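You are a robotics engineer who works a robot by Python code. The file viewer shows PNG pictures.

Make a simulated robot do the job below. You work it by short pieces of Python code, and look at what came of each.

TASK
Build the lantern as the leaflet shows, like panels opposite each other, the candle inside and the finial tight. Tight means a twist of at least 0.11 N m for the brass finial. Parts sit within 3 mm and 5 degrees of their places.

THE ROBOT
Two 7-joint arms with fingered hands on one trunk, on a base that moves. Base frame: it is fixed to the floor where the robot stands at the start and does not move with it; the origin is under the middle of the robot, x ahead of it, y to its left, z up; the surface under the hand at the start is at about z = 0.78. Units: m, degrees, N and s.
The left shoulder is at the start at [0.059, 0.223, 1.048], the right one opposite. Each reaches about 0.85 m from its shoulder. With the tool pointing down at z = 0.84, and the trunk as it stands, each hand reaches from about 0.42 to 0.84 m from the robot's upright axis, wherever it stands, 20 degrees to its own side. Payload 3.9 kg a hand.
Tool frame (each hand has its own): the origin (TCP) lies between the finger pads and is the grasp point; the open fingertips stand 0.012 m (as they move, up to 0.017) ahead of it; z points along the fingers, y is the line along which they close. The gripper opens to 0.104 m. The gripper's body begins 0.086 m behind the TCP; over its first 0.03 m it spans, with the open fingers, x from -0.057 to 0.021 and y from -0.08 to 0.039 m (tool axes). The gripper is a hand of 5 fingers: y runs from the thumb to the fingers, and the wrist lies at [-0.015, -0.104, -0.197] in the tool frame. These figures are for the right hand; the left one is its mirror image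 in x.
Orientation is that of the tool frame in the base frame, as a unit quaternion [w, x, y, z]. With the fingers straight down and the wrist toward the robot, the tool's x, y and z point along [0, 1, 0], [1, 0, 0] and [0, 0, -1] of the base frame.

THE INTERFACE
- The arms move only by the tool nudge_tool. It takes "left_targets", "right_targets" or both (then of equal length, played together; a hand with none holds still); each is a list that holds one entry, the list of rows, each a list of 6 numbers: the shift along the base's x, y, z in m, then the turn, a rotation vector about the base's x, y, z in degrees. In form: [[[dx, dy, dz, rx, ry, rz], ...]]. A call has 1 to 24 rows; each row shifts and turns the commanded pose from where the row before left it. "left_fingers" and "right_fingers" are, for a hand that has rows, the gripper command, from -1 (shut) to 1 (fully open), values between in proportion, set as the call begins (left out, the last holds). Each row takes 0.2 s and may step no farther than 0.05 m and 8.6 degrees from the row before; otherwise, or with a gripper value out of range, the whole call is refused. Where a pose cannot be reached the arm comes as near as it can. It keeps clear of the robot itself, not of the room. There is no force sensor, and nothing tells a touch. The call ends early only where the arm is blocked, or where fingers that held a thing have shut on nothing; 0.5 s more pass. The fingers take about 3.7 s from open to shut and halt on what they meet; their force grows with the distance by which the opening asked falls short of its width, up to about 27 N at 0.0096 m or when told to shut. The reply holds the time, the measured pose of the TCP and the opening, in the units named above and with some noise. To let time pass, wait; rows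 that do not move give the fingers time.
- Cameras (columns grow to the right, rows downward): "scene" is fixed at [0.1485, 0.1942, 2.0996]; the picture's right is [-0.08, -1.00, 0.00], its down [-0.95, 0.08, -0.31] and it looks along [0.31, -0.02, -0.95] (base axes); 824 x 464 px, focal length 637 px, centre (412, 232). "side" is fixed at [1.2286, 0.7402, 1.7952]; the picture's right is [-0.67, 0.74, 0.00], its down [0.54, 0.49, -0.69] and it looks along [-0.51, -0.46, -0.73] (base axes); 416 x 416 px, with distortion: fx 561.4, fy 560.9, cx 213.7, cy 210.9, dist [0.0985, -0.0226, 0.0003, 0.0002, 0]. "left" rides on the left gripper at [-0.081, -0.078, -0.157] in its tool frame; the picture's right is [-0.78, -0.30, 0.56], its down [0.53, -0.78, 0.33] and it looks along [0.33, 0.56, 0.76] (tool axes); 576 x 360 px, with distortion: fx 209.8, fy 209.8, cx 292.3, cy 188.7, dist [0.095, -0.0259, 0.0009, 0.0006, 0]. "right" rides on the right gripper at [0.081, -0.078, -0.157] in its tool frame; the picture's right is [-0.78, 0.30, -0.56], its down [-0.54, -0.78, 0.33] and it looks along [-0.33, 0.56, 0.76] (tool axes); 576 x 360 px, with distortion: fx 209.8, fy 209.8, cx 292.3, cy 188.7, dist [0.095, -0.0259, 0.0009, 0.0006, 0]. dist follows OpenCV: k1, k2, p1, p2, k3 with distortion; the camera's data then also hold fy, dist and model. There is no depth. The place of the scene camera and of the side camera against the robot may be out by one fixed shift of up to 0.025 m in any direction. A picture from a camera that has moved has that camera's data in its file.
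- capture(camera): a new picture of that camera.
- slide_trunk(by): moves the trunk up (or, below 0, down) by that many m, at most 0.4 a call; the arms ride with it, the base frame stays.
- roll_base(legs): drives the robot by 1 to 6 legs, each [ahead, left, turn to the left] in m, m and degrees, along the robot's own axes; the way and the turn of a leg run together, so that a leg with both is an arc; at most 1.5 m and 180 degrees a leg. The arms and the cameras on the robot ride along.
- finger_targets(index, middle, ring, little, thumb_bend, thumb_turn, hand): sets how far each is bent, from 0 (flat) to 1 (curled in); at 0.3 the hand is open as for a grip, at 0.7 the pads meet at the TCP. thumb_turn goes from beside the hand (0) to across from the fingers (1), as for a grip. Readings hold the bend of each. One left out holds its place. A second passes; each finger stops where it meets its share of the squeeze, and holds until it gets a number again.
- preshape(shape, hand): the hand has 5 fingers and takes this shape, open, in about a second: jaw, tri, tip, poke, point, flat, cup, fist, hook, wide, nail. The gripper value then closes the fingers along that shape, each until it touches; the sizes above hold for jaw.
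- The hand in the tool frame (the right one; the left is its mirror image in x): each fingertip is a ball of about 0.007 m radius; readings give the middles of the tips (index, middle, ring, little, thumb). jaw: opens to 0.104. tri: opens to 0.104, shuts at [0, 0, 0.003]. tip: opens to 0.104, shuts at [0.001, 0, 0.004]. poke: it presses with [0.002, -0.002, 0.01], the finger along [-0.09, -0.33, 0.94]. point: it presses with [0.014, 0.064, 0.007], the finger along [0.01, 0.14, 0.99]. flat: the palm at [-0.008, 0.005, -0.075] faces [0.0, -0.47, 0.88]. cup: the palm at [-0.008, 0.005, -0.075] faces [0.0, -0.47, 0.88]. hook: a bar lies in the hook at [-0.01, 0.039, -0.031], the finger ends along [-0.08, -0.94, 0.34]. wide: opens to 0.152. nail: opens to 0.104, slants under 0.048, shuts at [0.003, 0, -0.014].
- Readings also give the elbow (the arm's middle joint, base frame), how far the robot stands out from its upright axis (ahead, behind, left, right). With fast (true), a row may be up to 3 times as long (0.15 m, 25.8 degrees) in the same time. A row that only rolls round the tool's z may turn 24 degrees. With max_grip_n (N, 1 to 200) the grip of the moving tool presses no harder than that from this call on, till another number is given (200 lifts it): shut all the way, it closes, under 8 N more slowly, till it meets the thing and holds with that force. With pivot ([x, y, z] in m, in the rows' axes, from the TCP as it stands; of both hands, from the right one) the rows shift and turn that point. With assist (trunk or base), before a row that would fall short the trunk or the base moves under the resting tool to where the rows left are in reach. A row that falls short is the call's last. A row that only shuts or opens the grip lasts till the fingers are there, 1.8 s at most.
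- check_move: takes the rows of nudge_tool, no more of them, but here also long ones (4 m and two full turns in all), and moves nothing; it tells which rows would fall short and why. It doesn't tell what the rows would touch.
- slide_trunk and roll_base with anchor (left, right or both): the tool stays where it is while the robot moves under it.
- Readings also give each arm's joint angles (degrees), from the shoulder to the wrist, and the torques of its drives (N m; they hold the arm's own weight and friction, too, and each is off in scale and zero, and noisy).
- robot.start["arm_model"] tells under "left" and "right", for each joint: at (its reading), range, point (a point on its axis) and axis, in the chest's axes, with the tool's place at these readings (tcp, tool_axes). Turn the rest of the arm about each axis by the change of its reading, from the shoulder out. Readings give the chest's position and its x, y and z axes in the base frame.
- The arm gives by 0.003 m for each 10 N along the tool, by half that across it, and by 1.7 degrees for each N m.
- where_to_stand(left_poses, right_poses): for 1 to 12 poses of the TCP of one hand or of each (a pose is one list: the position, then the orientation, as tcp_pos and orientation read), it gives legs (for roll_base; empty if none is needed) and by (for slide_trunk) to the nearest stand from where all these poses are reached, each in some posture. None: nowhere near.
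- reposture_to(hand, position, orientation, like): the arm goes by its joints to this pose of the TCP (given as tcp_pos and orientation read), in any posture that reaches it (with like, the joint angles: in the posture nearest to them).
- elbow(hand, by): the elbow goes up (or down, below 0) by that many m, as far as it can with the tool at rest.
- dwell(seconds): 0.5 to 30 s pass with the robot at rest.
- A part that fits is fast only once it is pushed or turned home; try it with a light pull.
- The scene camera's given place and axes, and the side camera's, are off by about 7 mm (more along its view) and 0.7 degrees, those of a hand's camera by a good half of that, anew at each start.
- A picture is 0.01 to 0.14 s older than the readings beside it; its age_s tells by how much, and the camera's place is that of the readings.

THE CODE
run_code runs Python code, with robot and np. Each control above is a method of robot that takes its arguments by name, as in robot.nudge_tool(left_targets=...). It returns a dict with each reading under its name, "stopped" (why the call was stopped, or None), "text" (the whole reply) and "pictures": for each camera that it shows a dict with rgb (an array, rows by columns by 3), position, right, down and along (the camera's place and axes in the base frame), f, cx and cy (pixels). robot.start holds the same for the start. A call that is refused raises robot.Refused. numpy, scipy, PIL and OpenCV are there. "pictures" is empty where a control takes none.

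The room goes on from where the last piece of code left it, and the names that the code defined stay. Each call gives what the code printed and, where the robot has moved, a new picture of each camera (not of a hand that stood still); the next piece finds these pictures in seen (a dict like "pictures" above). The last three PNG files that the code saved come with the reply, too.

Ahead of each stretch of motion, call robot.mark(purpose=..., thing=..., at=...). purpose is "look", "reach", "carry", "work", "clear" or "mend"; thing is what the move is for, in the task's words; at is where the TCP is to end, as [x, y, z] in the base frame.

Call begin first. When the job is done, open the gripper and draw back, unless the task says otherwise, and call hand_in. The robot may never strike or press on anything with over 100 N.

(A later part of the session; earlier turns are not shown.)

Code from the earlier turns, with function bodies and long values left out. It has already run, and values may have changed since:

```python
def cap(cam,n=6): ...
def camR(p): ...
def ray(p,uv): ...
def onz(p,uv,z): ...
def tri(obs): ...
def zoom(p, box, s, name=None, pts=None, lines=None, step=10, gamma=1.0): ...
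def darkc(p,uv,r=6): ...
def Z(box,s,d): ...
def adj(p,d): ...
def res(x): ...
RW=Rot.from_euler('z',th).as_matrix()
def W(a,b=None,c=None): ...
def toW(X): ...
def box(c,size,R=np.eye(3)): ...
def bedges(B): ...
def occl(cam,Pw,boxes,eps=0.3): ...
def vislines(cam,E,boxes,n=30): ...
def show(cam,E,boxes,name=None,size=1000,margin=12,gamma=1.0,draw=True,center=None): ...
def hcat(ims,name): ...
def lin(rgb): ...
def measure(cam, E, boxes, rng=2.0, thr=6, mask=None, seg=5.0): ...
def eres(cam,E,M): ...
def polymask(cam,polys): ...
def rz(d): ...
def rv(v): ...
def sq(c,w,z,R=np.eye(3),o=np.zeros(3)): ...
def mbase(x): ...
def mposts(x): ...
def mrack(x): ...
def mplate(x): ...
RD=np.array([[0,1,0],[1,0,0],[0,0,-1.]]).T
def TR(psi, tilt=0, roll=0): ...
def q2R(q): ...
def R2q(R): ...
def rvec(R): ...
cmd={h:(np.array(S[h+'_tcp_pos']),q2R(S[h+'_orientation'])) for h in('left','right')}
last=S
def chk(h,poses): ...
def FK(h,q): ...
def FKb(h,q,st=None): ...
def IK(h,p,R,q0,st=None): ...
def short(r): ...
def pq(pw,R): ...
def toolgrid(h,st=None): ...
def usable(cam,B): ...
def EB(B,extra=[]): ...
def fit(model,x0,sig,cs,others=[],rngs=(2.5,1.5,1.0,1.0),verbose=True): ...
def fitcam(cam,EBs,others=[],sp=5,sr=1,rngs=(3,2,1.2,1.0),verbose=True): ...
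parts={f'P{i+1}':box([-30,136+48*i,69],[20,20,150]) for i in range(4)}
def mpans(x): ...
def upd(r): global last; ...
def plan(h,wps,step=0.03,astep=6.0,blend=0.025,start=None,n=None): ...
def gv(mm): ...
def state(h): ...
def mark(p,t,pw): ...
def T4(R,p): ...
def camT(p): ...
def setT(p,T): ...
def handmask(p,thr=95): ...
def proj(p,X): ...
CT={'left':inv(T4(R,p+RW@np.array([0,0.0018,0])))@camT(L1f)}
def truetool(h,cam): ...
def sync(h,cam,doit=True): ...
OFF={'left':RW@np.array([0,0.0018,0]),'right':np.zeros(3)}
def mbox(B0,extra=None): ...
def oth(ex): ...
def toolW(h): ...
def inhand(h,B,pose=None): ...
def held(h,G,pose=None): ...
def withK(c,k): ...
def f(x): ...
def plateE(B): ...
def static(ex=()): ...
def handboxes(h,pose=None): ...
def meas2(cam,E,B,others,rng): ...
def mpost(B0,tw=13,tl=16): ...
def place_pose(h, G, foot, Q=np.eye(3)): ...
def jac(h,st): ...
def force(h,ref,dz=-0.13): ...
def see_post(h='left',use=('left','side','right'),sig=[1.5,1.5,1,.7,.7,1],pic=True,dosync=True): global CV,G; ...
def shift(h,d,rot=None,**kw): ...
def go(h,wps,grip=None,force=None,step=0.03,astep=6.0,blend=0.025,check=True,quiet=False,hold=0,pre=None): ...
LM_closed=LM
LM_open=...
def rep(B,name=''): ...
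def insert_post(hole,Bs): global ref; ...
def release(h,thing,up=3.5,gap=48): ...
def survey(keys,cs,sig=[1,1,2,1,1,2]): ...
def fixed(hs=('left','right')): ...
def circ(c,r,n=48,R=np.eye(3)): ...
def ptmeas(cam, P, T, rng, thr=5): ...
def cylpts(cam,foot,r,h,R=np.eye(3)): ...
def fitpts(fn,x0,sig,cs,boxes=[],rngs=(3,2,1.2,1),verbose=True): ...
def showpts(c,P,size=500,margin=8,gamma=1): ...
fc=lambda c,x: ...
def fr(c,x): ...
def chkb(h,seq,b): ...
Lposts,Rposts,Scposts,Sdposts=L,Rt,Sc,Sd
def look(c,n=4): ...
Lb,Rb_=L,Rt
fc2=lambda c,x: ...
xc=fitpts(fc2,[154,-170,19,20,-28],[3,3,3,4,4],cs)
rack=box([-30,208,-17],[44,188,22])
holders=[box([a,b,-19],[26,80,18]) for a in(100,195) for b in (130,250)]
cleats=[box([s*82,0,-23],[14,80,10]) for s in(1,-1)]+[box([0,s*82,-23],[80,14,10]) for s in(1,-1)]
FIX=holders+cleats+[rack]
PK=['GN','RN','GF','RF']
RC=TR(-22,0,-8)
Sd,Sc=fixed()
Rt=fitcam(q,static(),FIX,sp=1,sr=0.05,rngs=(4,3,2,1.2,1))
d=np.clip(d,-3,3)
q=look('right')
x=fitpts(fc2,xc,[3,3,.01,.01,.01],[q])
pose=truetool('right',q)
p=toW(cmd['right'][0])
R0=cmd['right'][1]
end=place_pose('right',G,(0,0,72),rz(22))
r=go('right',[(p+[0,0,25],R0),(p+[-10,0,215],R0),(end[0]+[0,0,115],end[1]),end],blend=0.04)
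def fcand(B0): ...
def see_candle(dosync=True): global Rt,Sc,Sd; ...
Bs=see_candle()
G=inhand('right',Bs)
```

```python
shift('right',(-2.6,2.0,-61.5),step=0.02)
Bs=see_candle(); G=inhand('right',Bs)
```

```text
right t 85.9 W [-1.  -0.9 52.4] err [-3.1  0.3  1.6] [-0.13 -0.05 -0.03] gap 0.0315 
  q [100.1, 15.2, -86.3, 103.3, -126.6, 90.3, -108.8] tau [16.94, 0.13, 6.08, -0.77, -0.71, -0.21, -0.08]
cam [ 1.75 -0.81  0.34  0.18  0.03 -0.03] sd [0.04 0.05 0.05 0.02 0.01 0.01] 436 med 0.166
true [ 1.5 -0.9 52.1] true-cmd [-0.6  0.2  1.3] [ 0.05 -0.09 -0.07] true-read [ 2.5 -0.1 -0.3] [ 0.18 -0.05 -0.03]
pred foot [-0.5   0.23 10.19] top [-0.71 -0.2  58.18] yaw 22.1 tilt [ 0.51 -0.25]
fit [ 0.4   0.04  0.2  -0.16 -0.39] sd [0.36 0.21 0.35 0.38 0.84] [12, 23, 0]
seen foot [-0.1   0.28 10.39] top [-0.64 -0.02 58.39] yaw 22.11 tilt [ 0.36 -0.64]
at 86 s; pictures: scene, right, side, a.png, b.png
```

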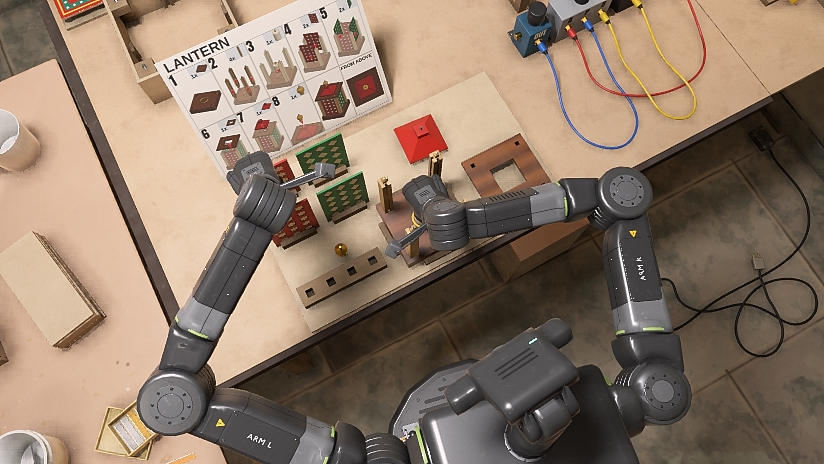

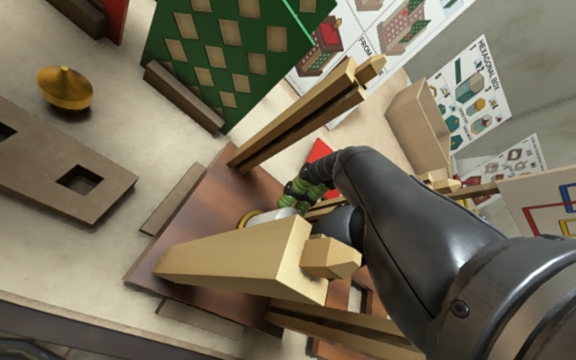

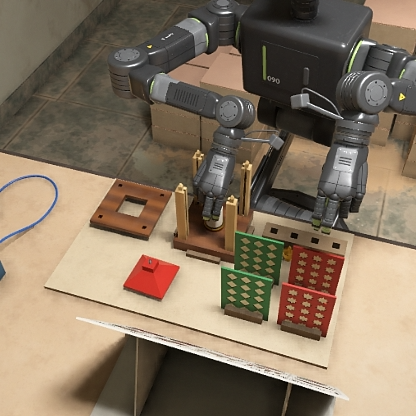

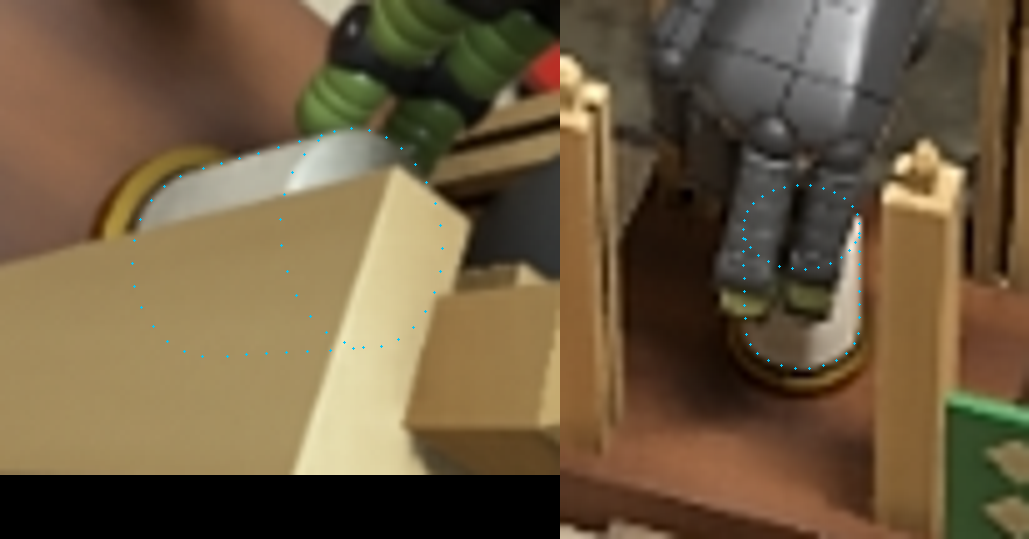

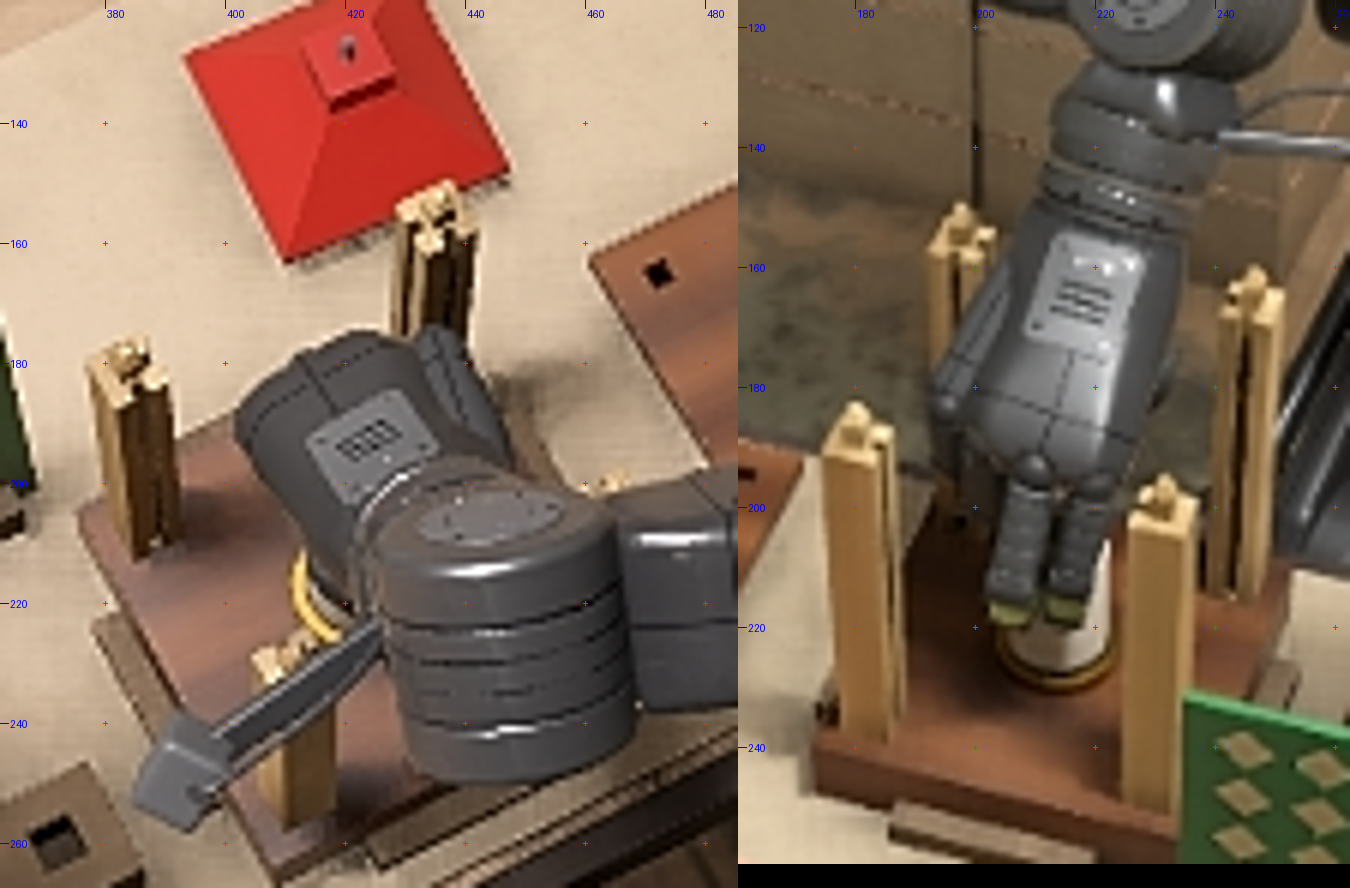

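```python
Rring=Rt; ref=dict(last)
shift('right',(0.2,-0.2,-12.5),step=0.005); force('right',ref,-0.04)
Bs=see_candle(False)
```

```text
right t 87.0 W [-1.5 -0.6 42.7] err [-3.3  0.5  3.1] [ 0.01 -0.25 -0.11] gap 0.0319 
  q [99.3, 15.3, -87.2, 103.3, -127.9, 89.5, -108.2] tau [14.13, -0.75, 4.15, -0.84, -0.19, -0.27, -0.02]
  F on hand (W) [-0.6 -0.6  5.9] dtau [-2.81 -0.88 -1.93 -0.07  0.52 -0.06  0.06]
cam [ 2.6  -0.59  0.56 -0.03  0.05  0.03] sd [0.04 0.05 0.04 0.02 0.01 0.01] 461 med 0.165
true [ 1.7 -1.2 42.8] true-cmd [-0.  -0.1  3.2] [ 0.01 -0.19 -0.08] true-read [ 3.2 -0.6  0.1] [-0.    0.06  0.03]
pred foot [0.19 0.01 1.08] top [-0.51 -0.29 49.07] yaw 22.03 tilt [ 0.36 -0.84]
fit [ 0.55 -1.24  0.06 -0.91  0.3 ] sd [0.34 0.21 0.35 0.38 0.83] [12, 19, 0]
seen foot [ 0.74 -1.23  1.13] top [ 0.29 -0.77 49.13] yaw 22.04 tilt [-0.55 -0.54]
at 87 s; pictures: scene, right, side, a.png, b.png
```

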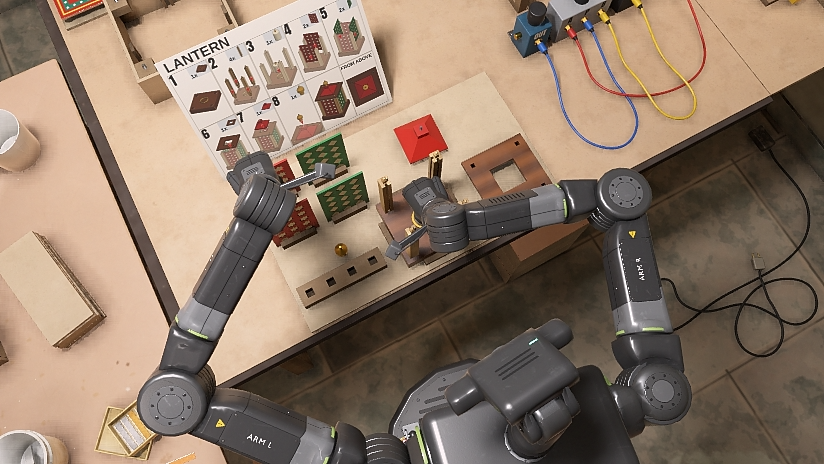

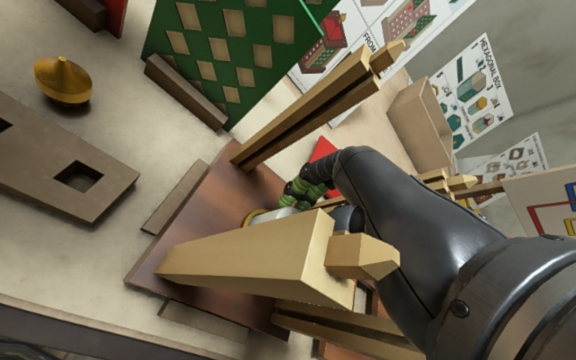

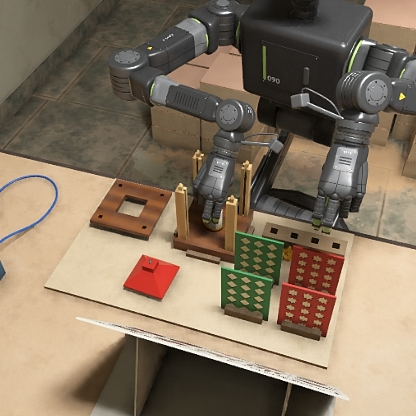

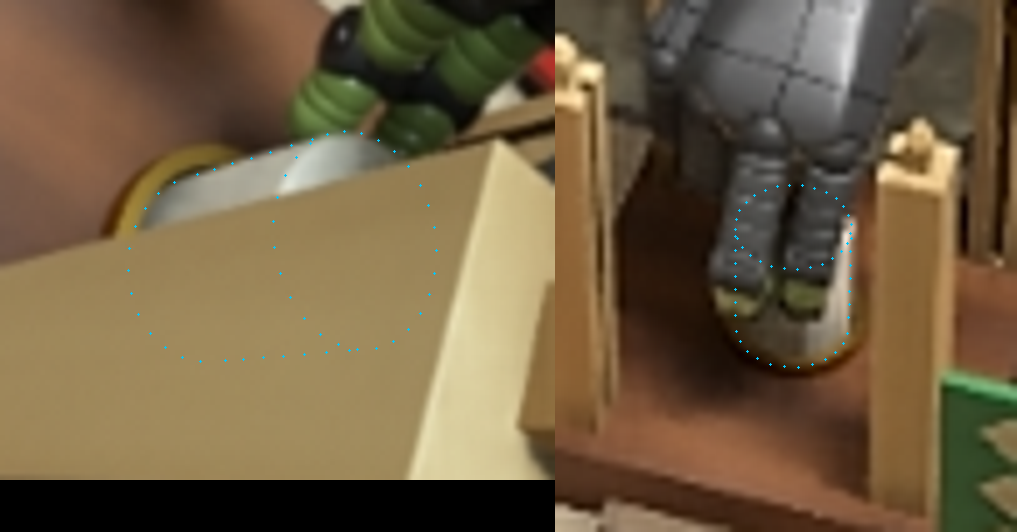

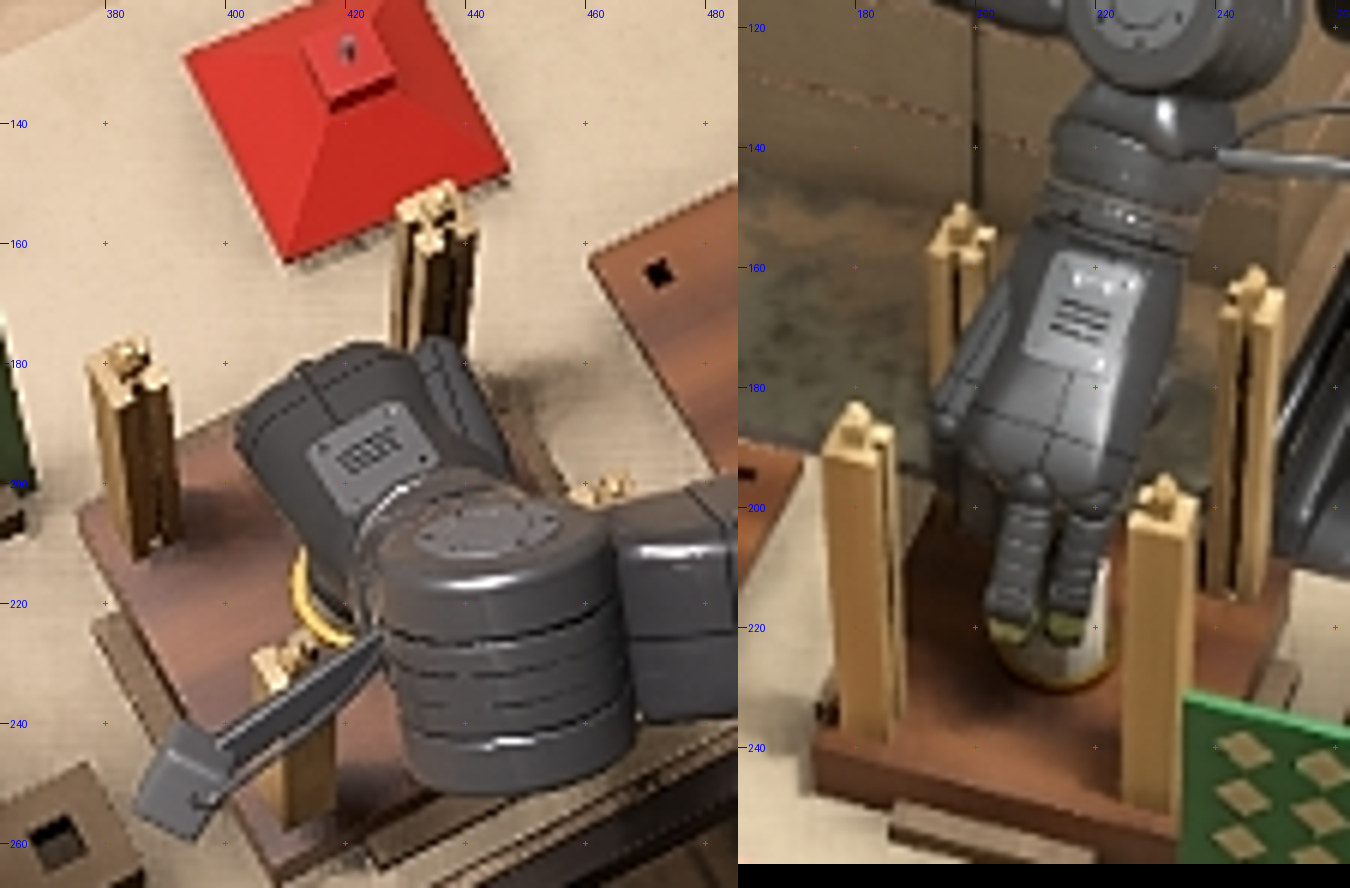

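```python
pts=np.array([[sa*56,sb*56,z] for sa in(1,-1) for sb in(1,-1) for z in(150,200)])
for pw,psi,t,ro in(((-60,-240,200),20,0,0),((-60,-240,200),35,0,0),((-90,-230,200),30,0,0),((-60,-230,200),25,0,15),((-52,-215,200),25,-5,20),((-100,-215,180),20,0,10)):
    R=TR(psi,t,ro); q=setT(Rt,T4(R,W(pw))@CT['right']); uv=proj(q,W(pts))
    print(pw,psi,t,ro,short(chk('right',[(W(0,0,210),cmd['right'][1]),(W(pw),R)])),toW(q['position']).round(),uv.round().tolist())
```

```text
(-60, -240, 200) 20 0 0 ok [-161. -191.  358.] [[160.0, -16.0], [165.0, -69.0], [226.0, 69.0], [241.0, 34.0], [39.0, -22.0], [28.0, -88.0], [138.0, 90.0], [138.0, 45.0]]
(-60, -240, 200) 35 0 0  joint 7 at its end (1 i [-170. -219.  358.] [[229.0, 15.0], [242.0, -24.0], [266.0, 86.0], [284.0, 57.0], [137.0, -8.0], [139.0, -64.0], [187.0, 86.0], [197.0, 47.0]]
(-90, -230, 200) 30 0 0 ok [-198. -199.  358.] [[231.0, 15.0], [245.0, -24.0], [272.0, 84.0], [291.0, 57.0], [146.0, -0.0], [149.0, -55.0], [204.0, 92.0], [216.0, 56.0]]
(-60, -230, 200) 25 0 15 ok [-147. -230.  374.] [[197.0, 50.0], [196.0, 10.0], [248.0, 102.0], [254.0, 70.0], [112.0, 63.0], [94.0, 15.0], [175.0, 129.0], [169.0, 94.0]]
(-52, -215, 200) 25 -5 20 ok [-146. -235.  369.] [[202.0, 83.0], [200.0, 49.0], [250.0, 126.0], [255.0, 96.0], [124.0, 99.0], [108.0, 58.0], [180.0, 155.0], [174.0, 121.0]]
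(-100, -215, 180) 20 0 10 ok [-191. -193.  350.] [[206.0, 21.0], [210.0, -25.0], [264.0, 81.0], [277.0, 46.0], [121.0, 30.0], [109.0, -27.0], [199.0, 108.0], [202.0, 68.0]]
at 87 s; pictures: scene, side
```

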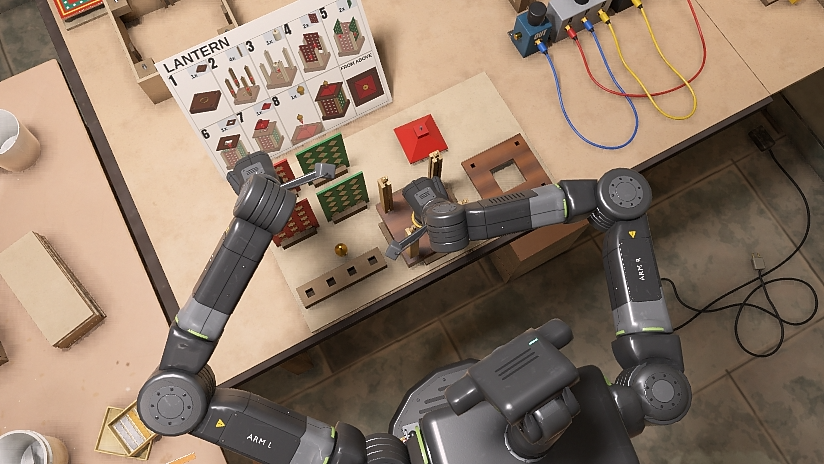

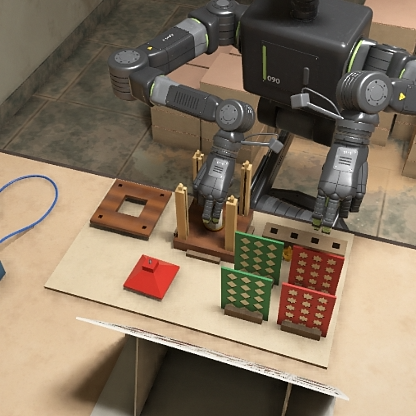

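```python
release('right','candle',3,54)
p=toW(cmd['right'][0]);R0=cmd['right'][1]
mark('clear','candle',(-60,-215,200))
go('right',[((p[0],p[1],215),R0),((-60,-215,200),TR(22,-3,15))],pre=[(0,0,0)],blend=0.02)
RM=[[(584-u,v) for u,v in LM_open[0]]]
FIX=holders+cleats+[rack,box([0,0,24],[36,36,48])]
OFF['right']=RW@np.array([0.002,-0.0003,-0.0003])
def lookfit(h,extra=[],sp=1.5,sr=0.15,dosync=True,ex=()):
    o='left' if h=='right' else 'right'
    q=look(h); q['occ']=handboxes(o); q=fitcam(q,static(ex),FIX+extra+[parts[k] for k in ex],sp=sp,sr=sr,verbose=False); sync(h,q,dosync); return q
Rt=lookfit('right'); Sd,Sc=fixed()
f,bb=fcand(box([0,0,24],[38,38,48])); x=fitpts(f,np.zeros(5),[2,2,2,3,3],[Rt,Sd,Sc],list(parts.values())+[box([0,0,2.5],[49,49,5])],rngs=(2,1.2,1)); rep(bb(x),'candle')
hcat([showpts(c,f(c,x)[0],600,8) for c in(Rt,Sd,Sc)],'a.png')
_=survey(['NL','FL','FR','NR'],[Sd,Sc,Rt])
# groove size
def grooveE(k,gw,gd,z=150):
    c=parts[k][0]; sa,sb=-np.sign(c[0]),-np.sign(c[1]); E=[]
    for ax,s in((0,sa),(1,sb)):
        P=[]
        for u,v in((10,gw/2),(10-gd,gw/2),(10-gd,-gw/2),(10,-gw/2)):
            p=np.array([c[0],c[1],z]);p[ax]+=s*u;p[1-ax]+=v;P.append(p)
        E+=[(P[i],P[i+1]) for i in range(3)]+[(P[0],P[0]-[0,0,z]),(P[3],P[3]-[0,0,z])]
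    return E
ims=[]
for c,k in((Lposts,'NL'),(Rring,'FL'),(Rb_,'NL')):
    o=parts[k][0]; ims.append(show(c,grooveE(k,5.5,5)+sq(o,20,150)+sq(o,8,150),[],size=600,margin=5,center=np.array(sq(o,20,150)).reshape(-1,3)))
hcat(ims,'b.png')
```

```text
right t 92.4 W [ -63.4 -213.5  201.6] err [-3.4  1.5  1.6] [-0.01 -0.02 -0.35] gap 0.0537 
  q [96.5, 57.6, -56.1, 103.0, -80.6, 78.2, -162.3] tau [14.16, 0.01, 5.02, -0.61, 0.02, -0.92, -0.04]
true [ -60.1 -213.5  200.6] true-cmd [-0.1  1.5  0.6] [ 0.18  0.07 -0.22] true-read [ 3.3 -0.  -1. ] [0.19 0.09 0.13]
fit [-0.99 -0.43  1.78 -0.34 -0.02] sd [0.52 0.39 0.19 0.49 0.66] [22, 42, 41]
candle foot [-0.99 -0.43  1.78] top [-1.01 -0.14 49.78] yaw 0.0 tilt [-0.34 -0.02]
NL foot [-56.36  55.55   0.04] top [-56.22  55.78 150.04] yaw -0.74 tilt [-0.09  0.06]
FL foot [56.   55.98  0.5 ] top [ 55.59  55.91 150.5 ] yaw 0.37 tilt [ 0.02 -0.15]
FR foot [ 56.26 -55.83   0.49] top [ 55.52 -55.64 150.49] yaw 0.26 tilt [-0.07 -0.29]
NR foot [-55.79 -55.73   0.25] top [-56.   -56.09 150.25] yaw -0.32 tilt [ 0.14 -0.08]
at 92 s; pictures: scene, right, side, a.png, b.png
```

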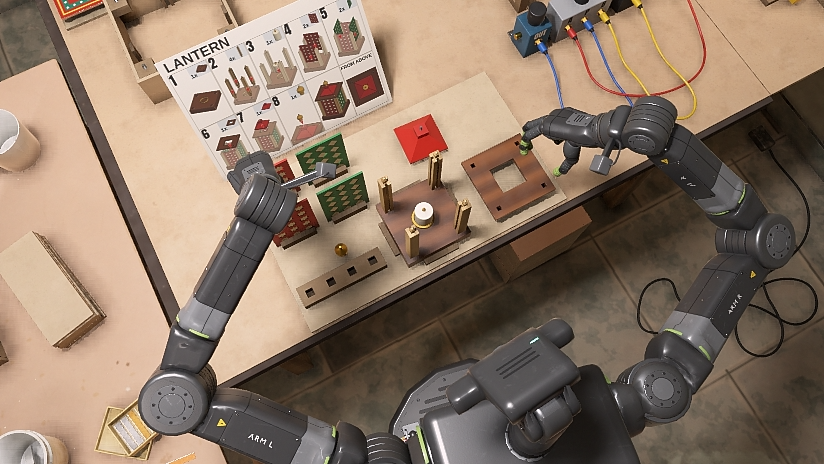

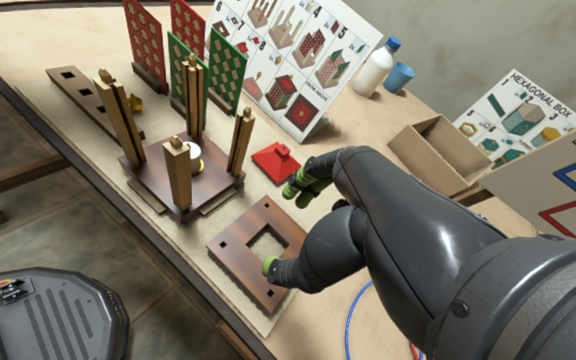

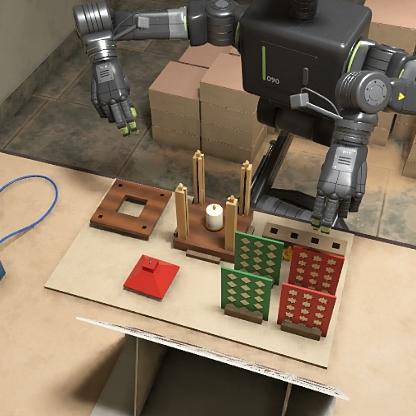

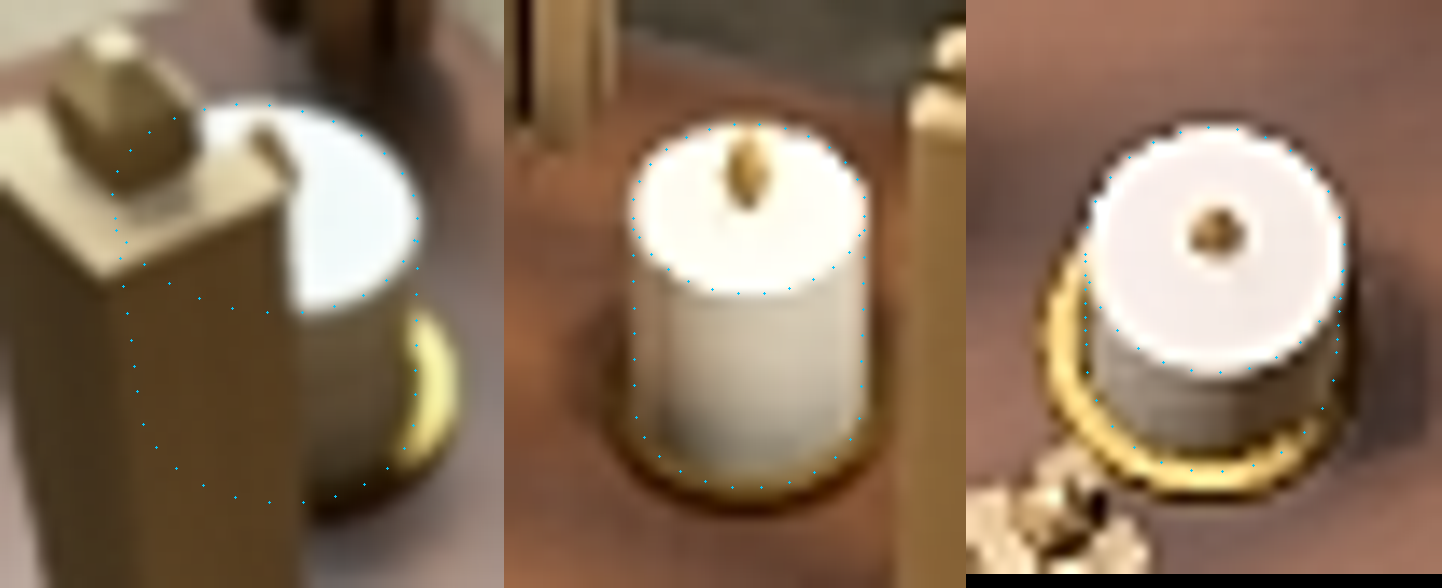

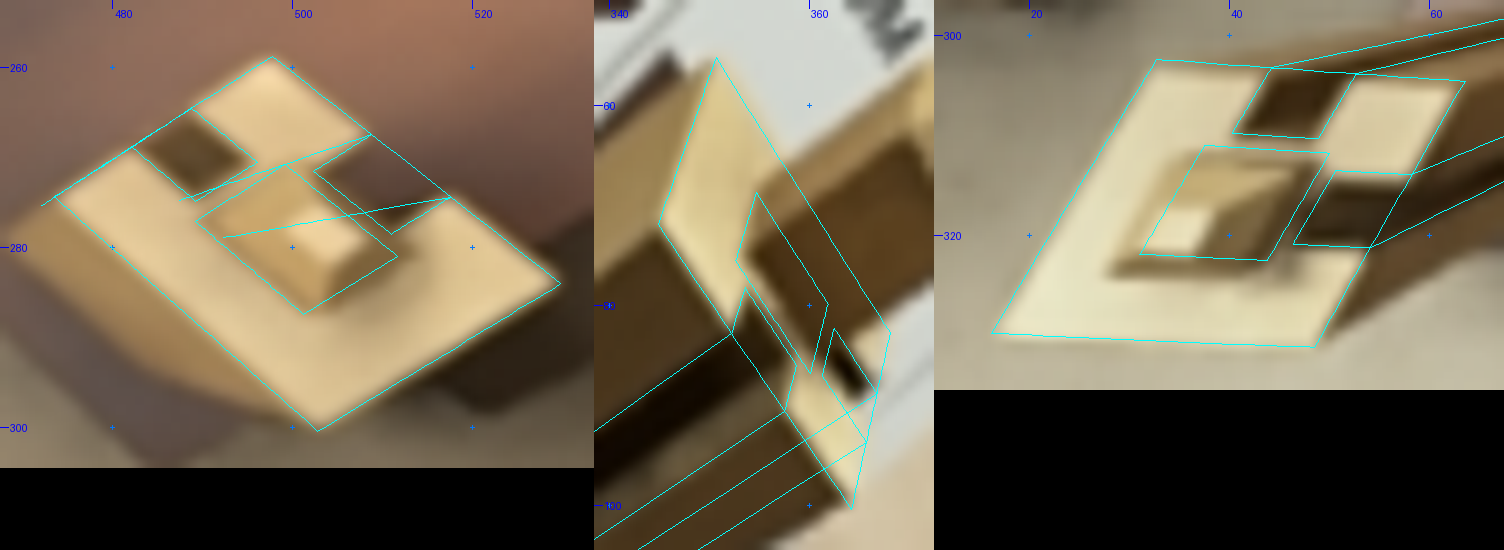

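```python
baseB=box([0,0,-15],[150,150,30])
for k in PK: c,h,R=parts[k]; parts[k]=(c-R[:,2]*0.75,np.array([2,50,74.75]),R)
def panel_grasp(k,depth=12,off=8):
    c,h,R=parts[k]; tl=np.degrees(np.arctan2(R[0,2],R[2,2]))
    return c+R@np.array([0,-off,h[2]-depth]),RW@rv([0,tl,0])@RD
L=lookfit('left',sr=0.08)
gp=panel_grasp('RN'); print(gp[0])
mark('reach','red panel',gp[0])
r=go('left',[(gp[0]+[1,0,35],gp[1]),gp],grip=gv(26),step=0.025); print(r['left_fingertips'])
LM=LM_closed
L=lookfit('left',ex=('RN',),sr=0.08); Sd,Sc=fixed()
o=survey(['RN'],[L,Sd,Sc]); show(L,*EB([o['RN']]),'a.png',1000)
```

```text
true [104.4 245.1 225.4] true-cmd [ 0.1 -1.9  0.8] [ 0.2  -0.43  0.26] true-read [-0.4  0.4 -0. ] [ 0.14 -0.33  0.35]
[104.9067 241.7577 107.5055]
left t 94.8 W [106.4 242.4 108.8] err [1.5 0.6 1.3] [-0.26  0.13 -0.42] gap 0.0258 
  q [116.7, 56.5, -97.0, 103.6, 70.6, -76.9, 61.5] tau [12.6, -1.76, 6.34, -1.07, -0.61, 0.43, -0.03]
[[-0.0093, 0.0195, 0.004], [0.0085, 0.0197, 0.0034], [0.025, -0.0064, -0.0543], [0.036, -0.0079, -0.0608], [-0.0003, -0.0207, 0.0037]]
true [105.9 242.5 108.8] true-cmd [1.  0.7 1.3] [ 0.06 -0.11 -0.17] true-read [-0.5  0.1 -0. ] [ 0.32 -0.25  0.25]
RN foot [ 95.76 249.97 -29.44] top [106.02 249.87 119.7 ] yaw -0.29 tilt [0.04 3.94]
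at 95 s; pictures: scene, left, side, a.png
```

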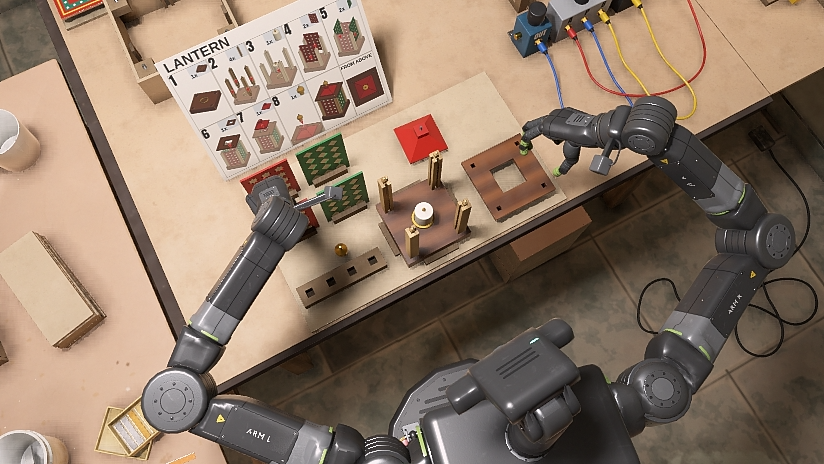

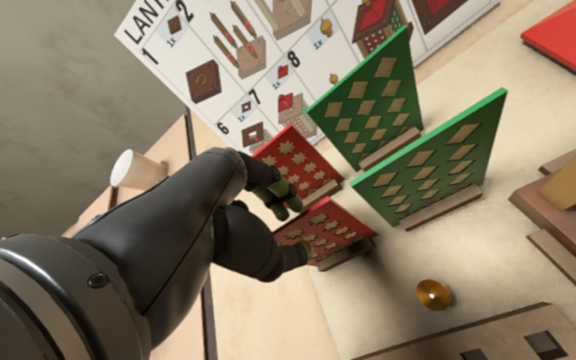

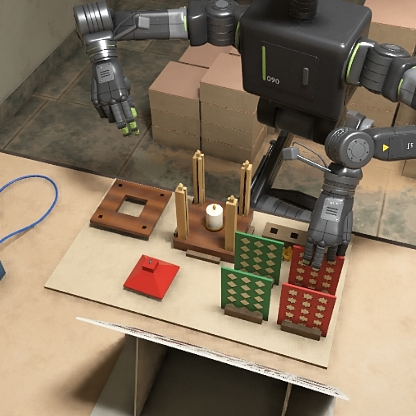

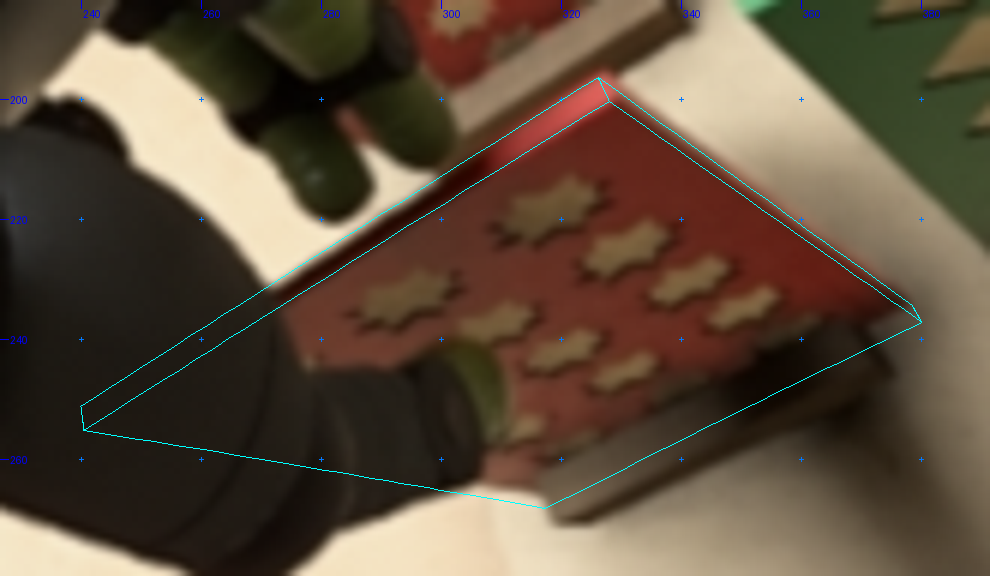

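```python
r=go('left',[],pre=[(-0.6,-0.3,-0.8)],grip=-1,force=14,hold=4); print(r['left_fingertips'])
LM_pan=[[(0,230),(100,226),(160,180),(212,143),(245,146),(275,160),(298,190),(308,210),(304,223),(285,222),(270,216),(280,232),(300,226),(310,232),(310,250),(294,272),(262,286),(215,270),(180,340),(150,360),(0,360)]]
LM=LM_pan
L=lookfit('left',ex=('RN',),sr=0.08)
show(L,*EB([parts['RN']]),'a.png',1100,gamma=0.7)
```

```text
left t 96.3 W [104.3 240.8 106.6] err [-1.  -1.4 -1.4] [-0.32  0.25 -0.25] gap 0.0011 
  q [116.5, 56.5, -97.0, 103.8, 70.4, -76.8, 61.7] tau [13.14, -2.03, 6.74, -0.83, -0.59, 0.37, 0.0]
[[-0.0087, 0.0062, 0.004], [0.008, 0.0065, 0.0032], [0.0251, -0.0067, -0.0582], [0.0373, -0.0083, -0.0658], [-0.0005, -0.0081, 0.0019]]
true [105.7 242.1 107.1] true-cmd [ 0.4 -0.1 -0.8] [ 0.01 -0.01  0.03] true-read [1.4 1.3 0.6] [ 0.33 -0.26  0.28]
at 96 s; pictures: scene, left, side, a.png
```

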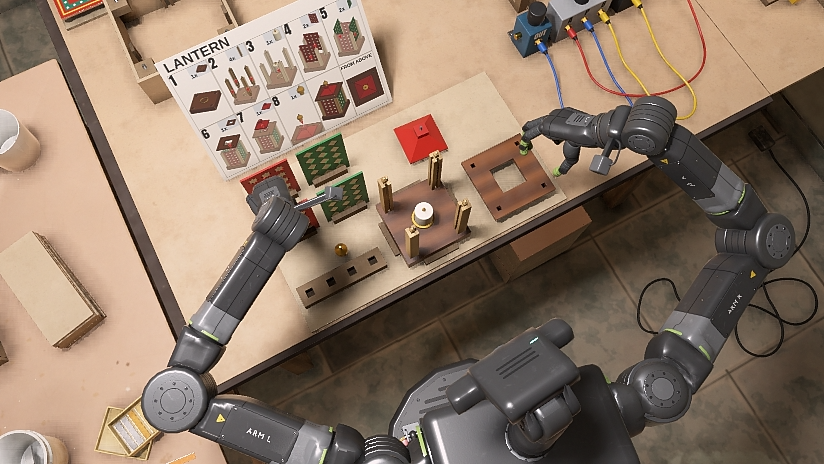

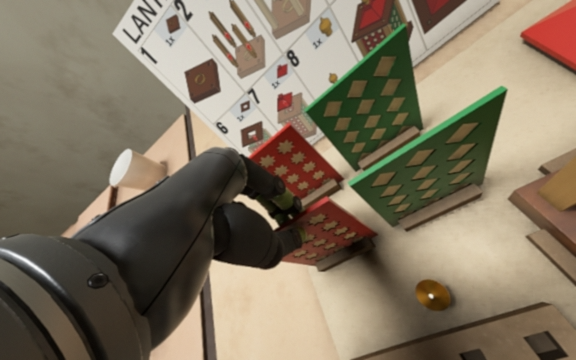

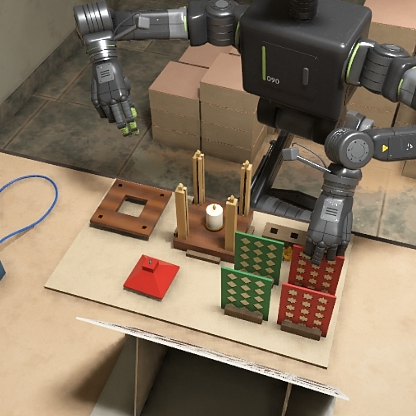

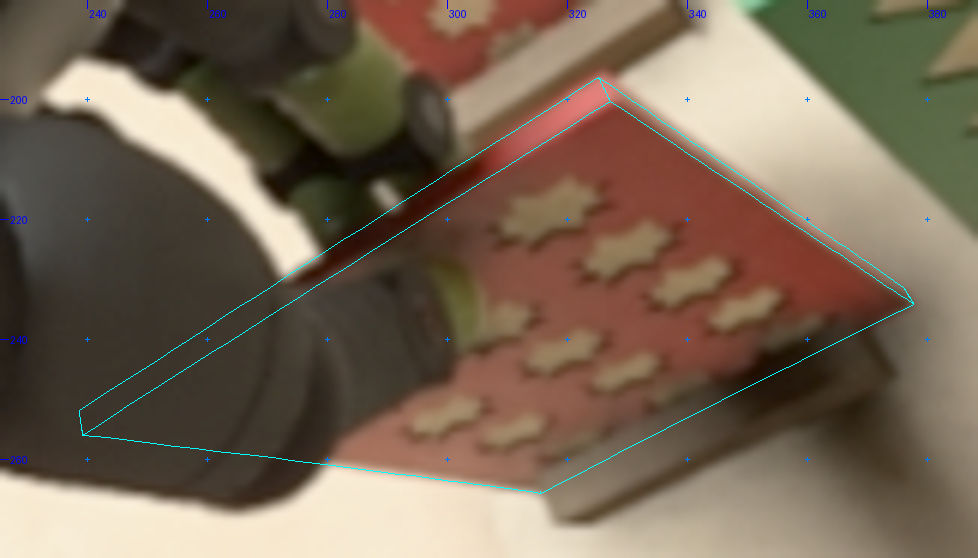

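```python
B=parts.pop('RN'); G=inhand('left',B)
p=toW(cmd['left'][0]);R0=cmd['left'][1]
end=place_pose('left',G,(56,0,178))
mark('carry','red panel',(56,-8,137))
r=go('left',[(p+B[2][:,2]*40,R0),((90,235,310),end[1]),(end[0]+[0,60,12],end[1]),end],step=0.025,blend=0.04); print(r['left_fingertips'])
def mpanel(B0):
    c,h,R=B0; foot=c-R[:,2]*h[2]
    def m(x):
        Q=rv(x[3:6])@R; H=x[6] if len(x)>6 else 2*h[2]; Wd=x[7] if len(x)>7 else 2*h[1]
        return EB([box(foot+x[:3]+Q[:,2]*H/2,[4,Wd,H],Q)])
    return m
def grab_views(h='left',dosync=True):
    global L,Rt,Sd,Sc,CV,pose
    Bh=held(h,G); big=(Bh[0],Bh[1]+[5,3,3],Bh[2])
    L=lookfit('left',[big],dosync=dosync and h=='left',sr=0.1); Rt=lookfit('right',[big],dosync=dosync and h=='right',sr=0.1); Sd,Sc=fixed(); CV=[L,Rt,Sd,Sc]
    pose=truetool(h,L if h=='left' else Rt); return held(h,G,pose)
Bh=grab_views(); rep(Bh)
E,B=EB([Bh]); hcat([show(c,E,B,size=800,margin=20,gamma=0.8) for c in CV[:2]],'a.png');hcat([show(c,E,B,size=800,margin=20,gamma=0.8) for c in CV[2:]],'b.png')
```

```text
left t 101.6 W [ 55.5  -6.6 316.2] err [-1.4  1.1  1. ] [-0.29  0.19 -0.24] gap 0.001 
  q [134.2, 12.5, -88.5, 71.4, 84.1, -96.2, 68.6] tau [14.75, 1.55, 4.77, -2.63, -0.67, 0.33, -0.02]
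[[-0.0081, 0.006, 0.0041], [0.0091, 0.0064, 0.0035], [0.0251, -0.0043, -0.065], [0.0367, -0.006, -0.0707], [-0.0005, -0.0081, 0.0019]]
true [ 58.4  -4.6 315.1] true-cmd [ 1.5  3.  -0.1] [-0.33  0.27 -0.21] true-read [ 2.9  2.  -1.1] [-0.04  0.08  0.03]
true [ -60.5 -214.3  200.4] true-cmd [-0.4 -0.8 -0.2] [ 0.08 -0.04 -0.01] true-read [ 3.4  0.1 -1.8] [0.11 0.05 0.12]
 foot [ 56.9    2.26 177.88] top [ 57.61   3.12 327.37] yaw -0.21 tilt [-0.33  0.27]
at 102 s; pictures: scene, left, side, a.png, b.png
```

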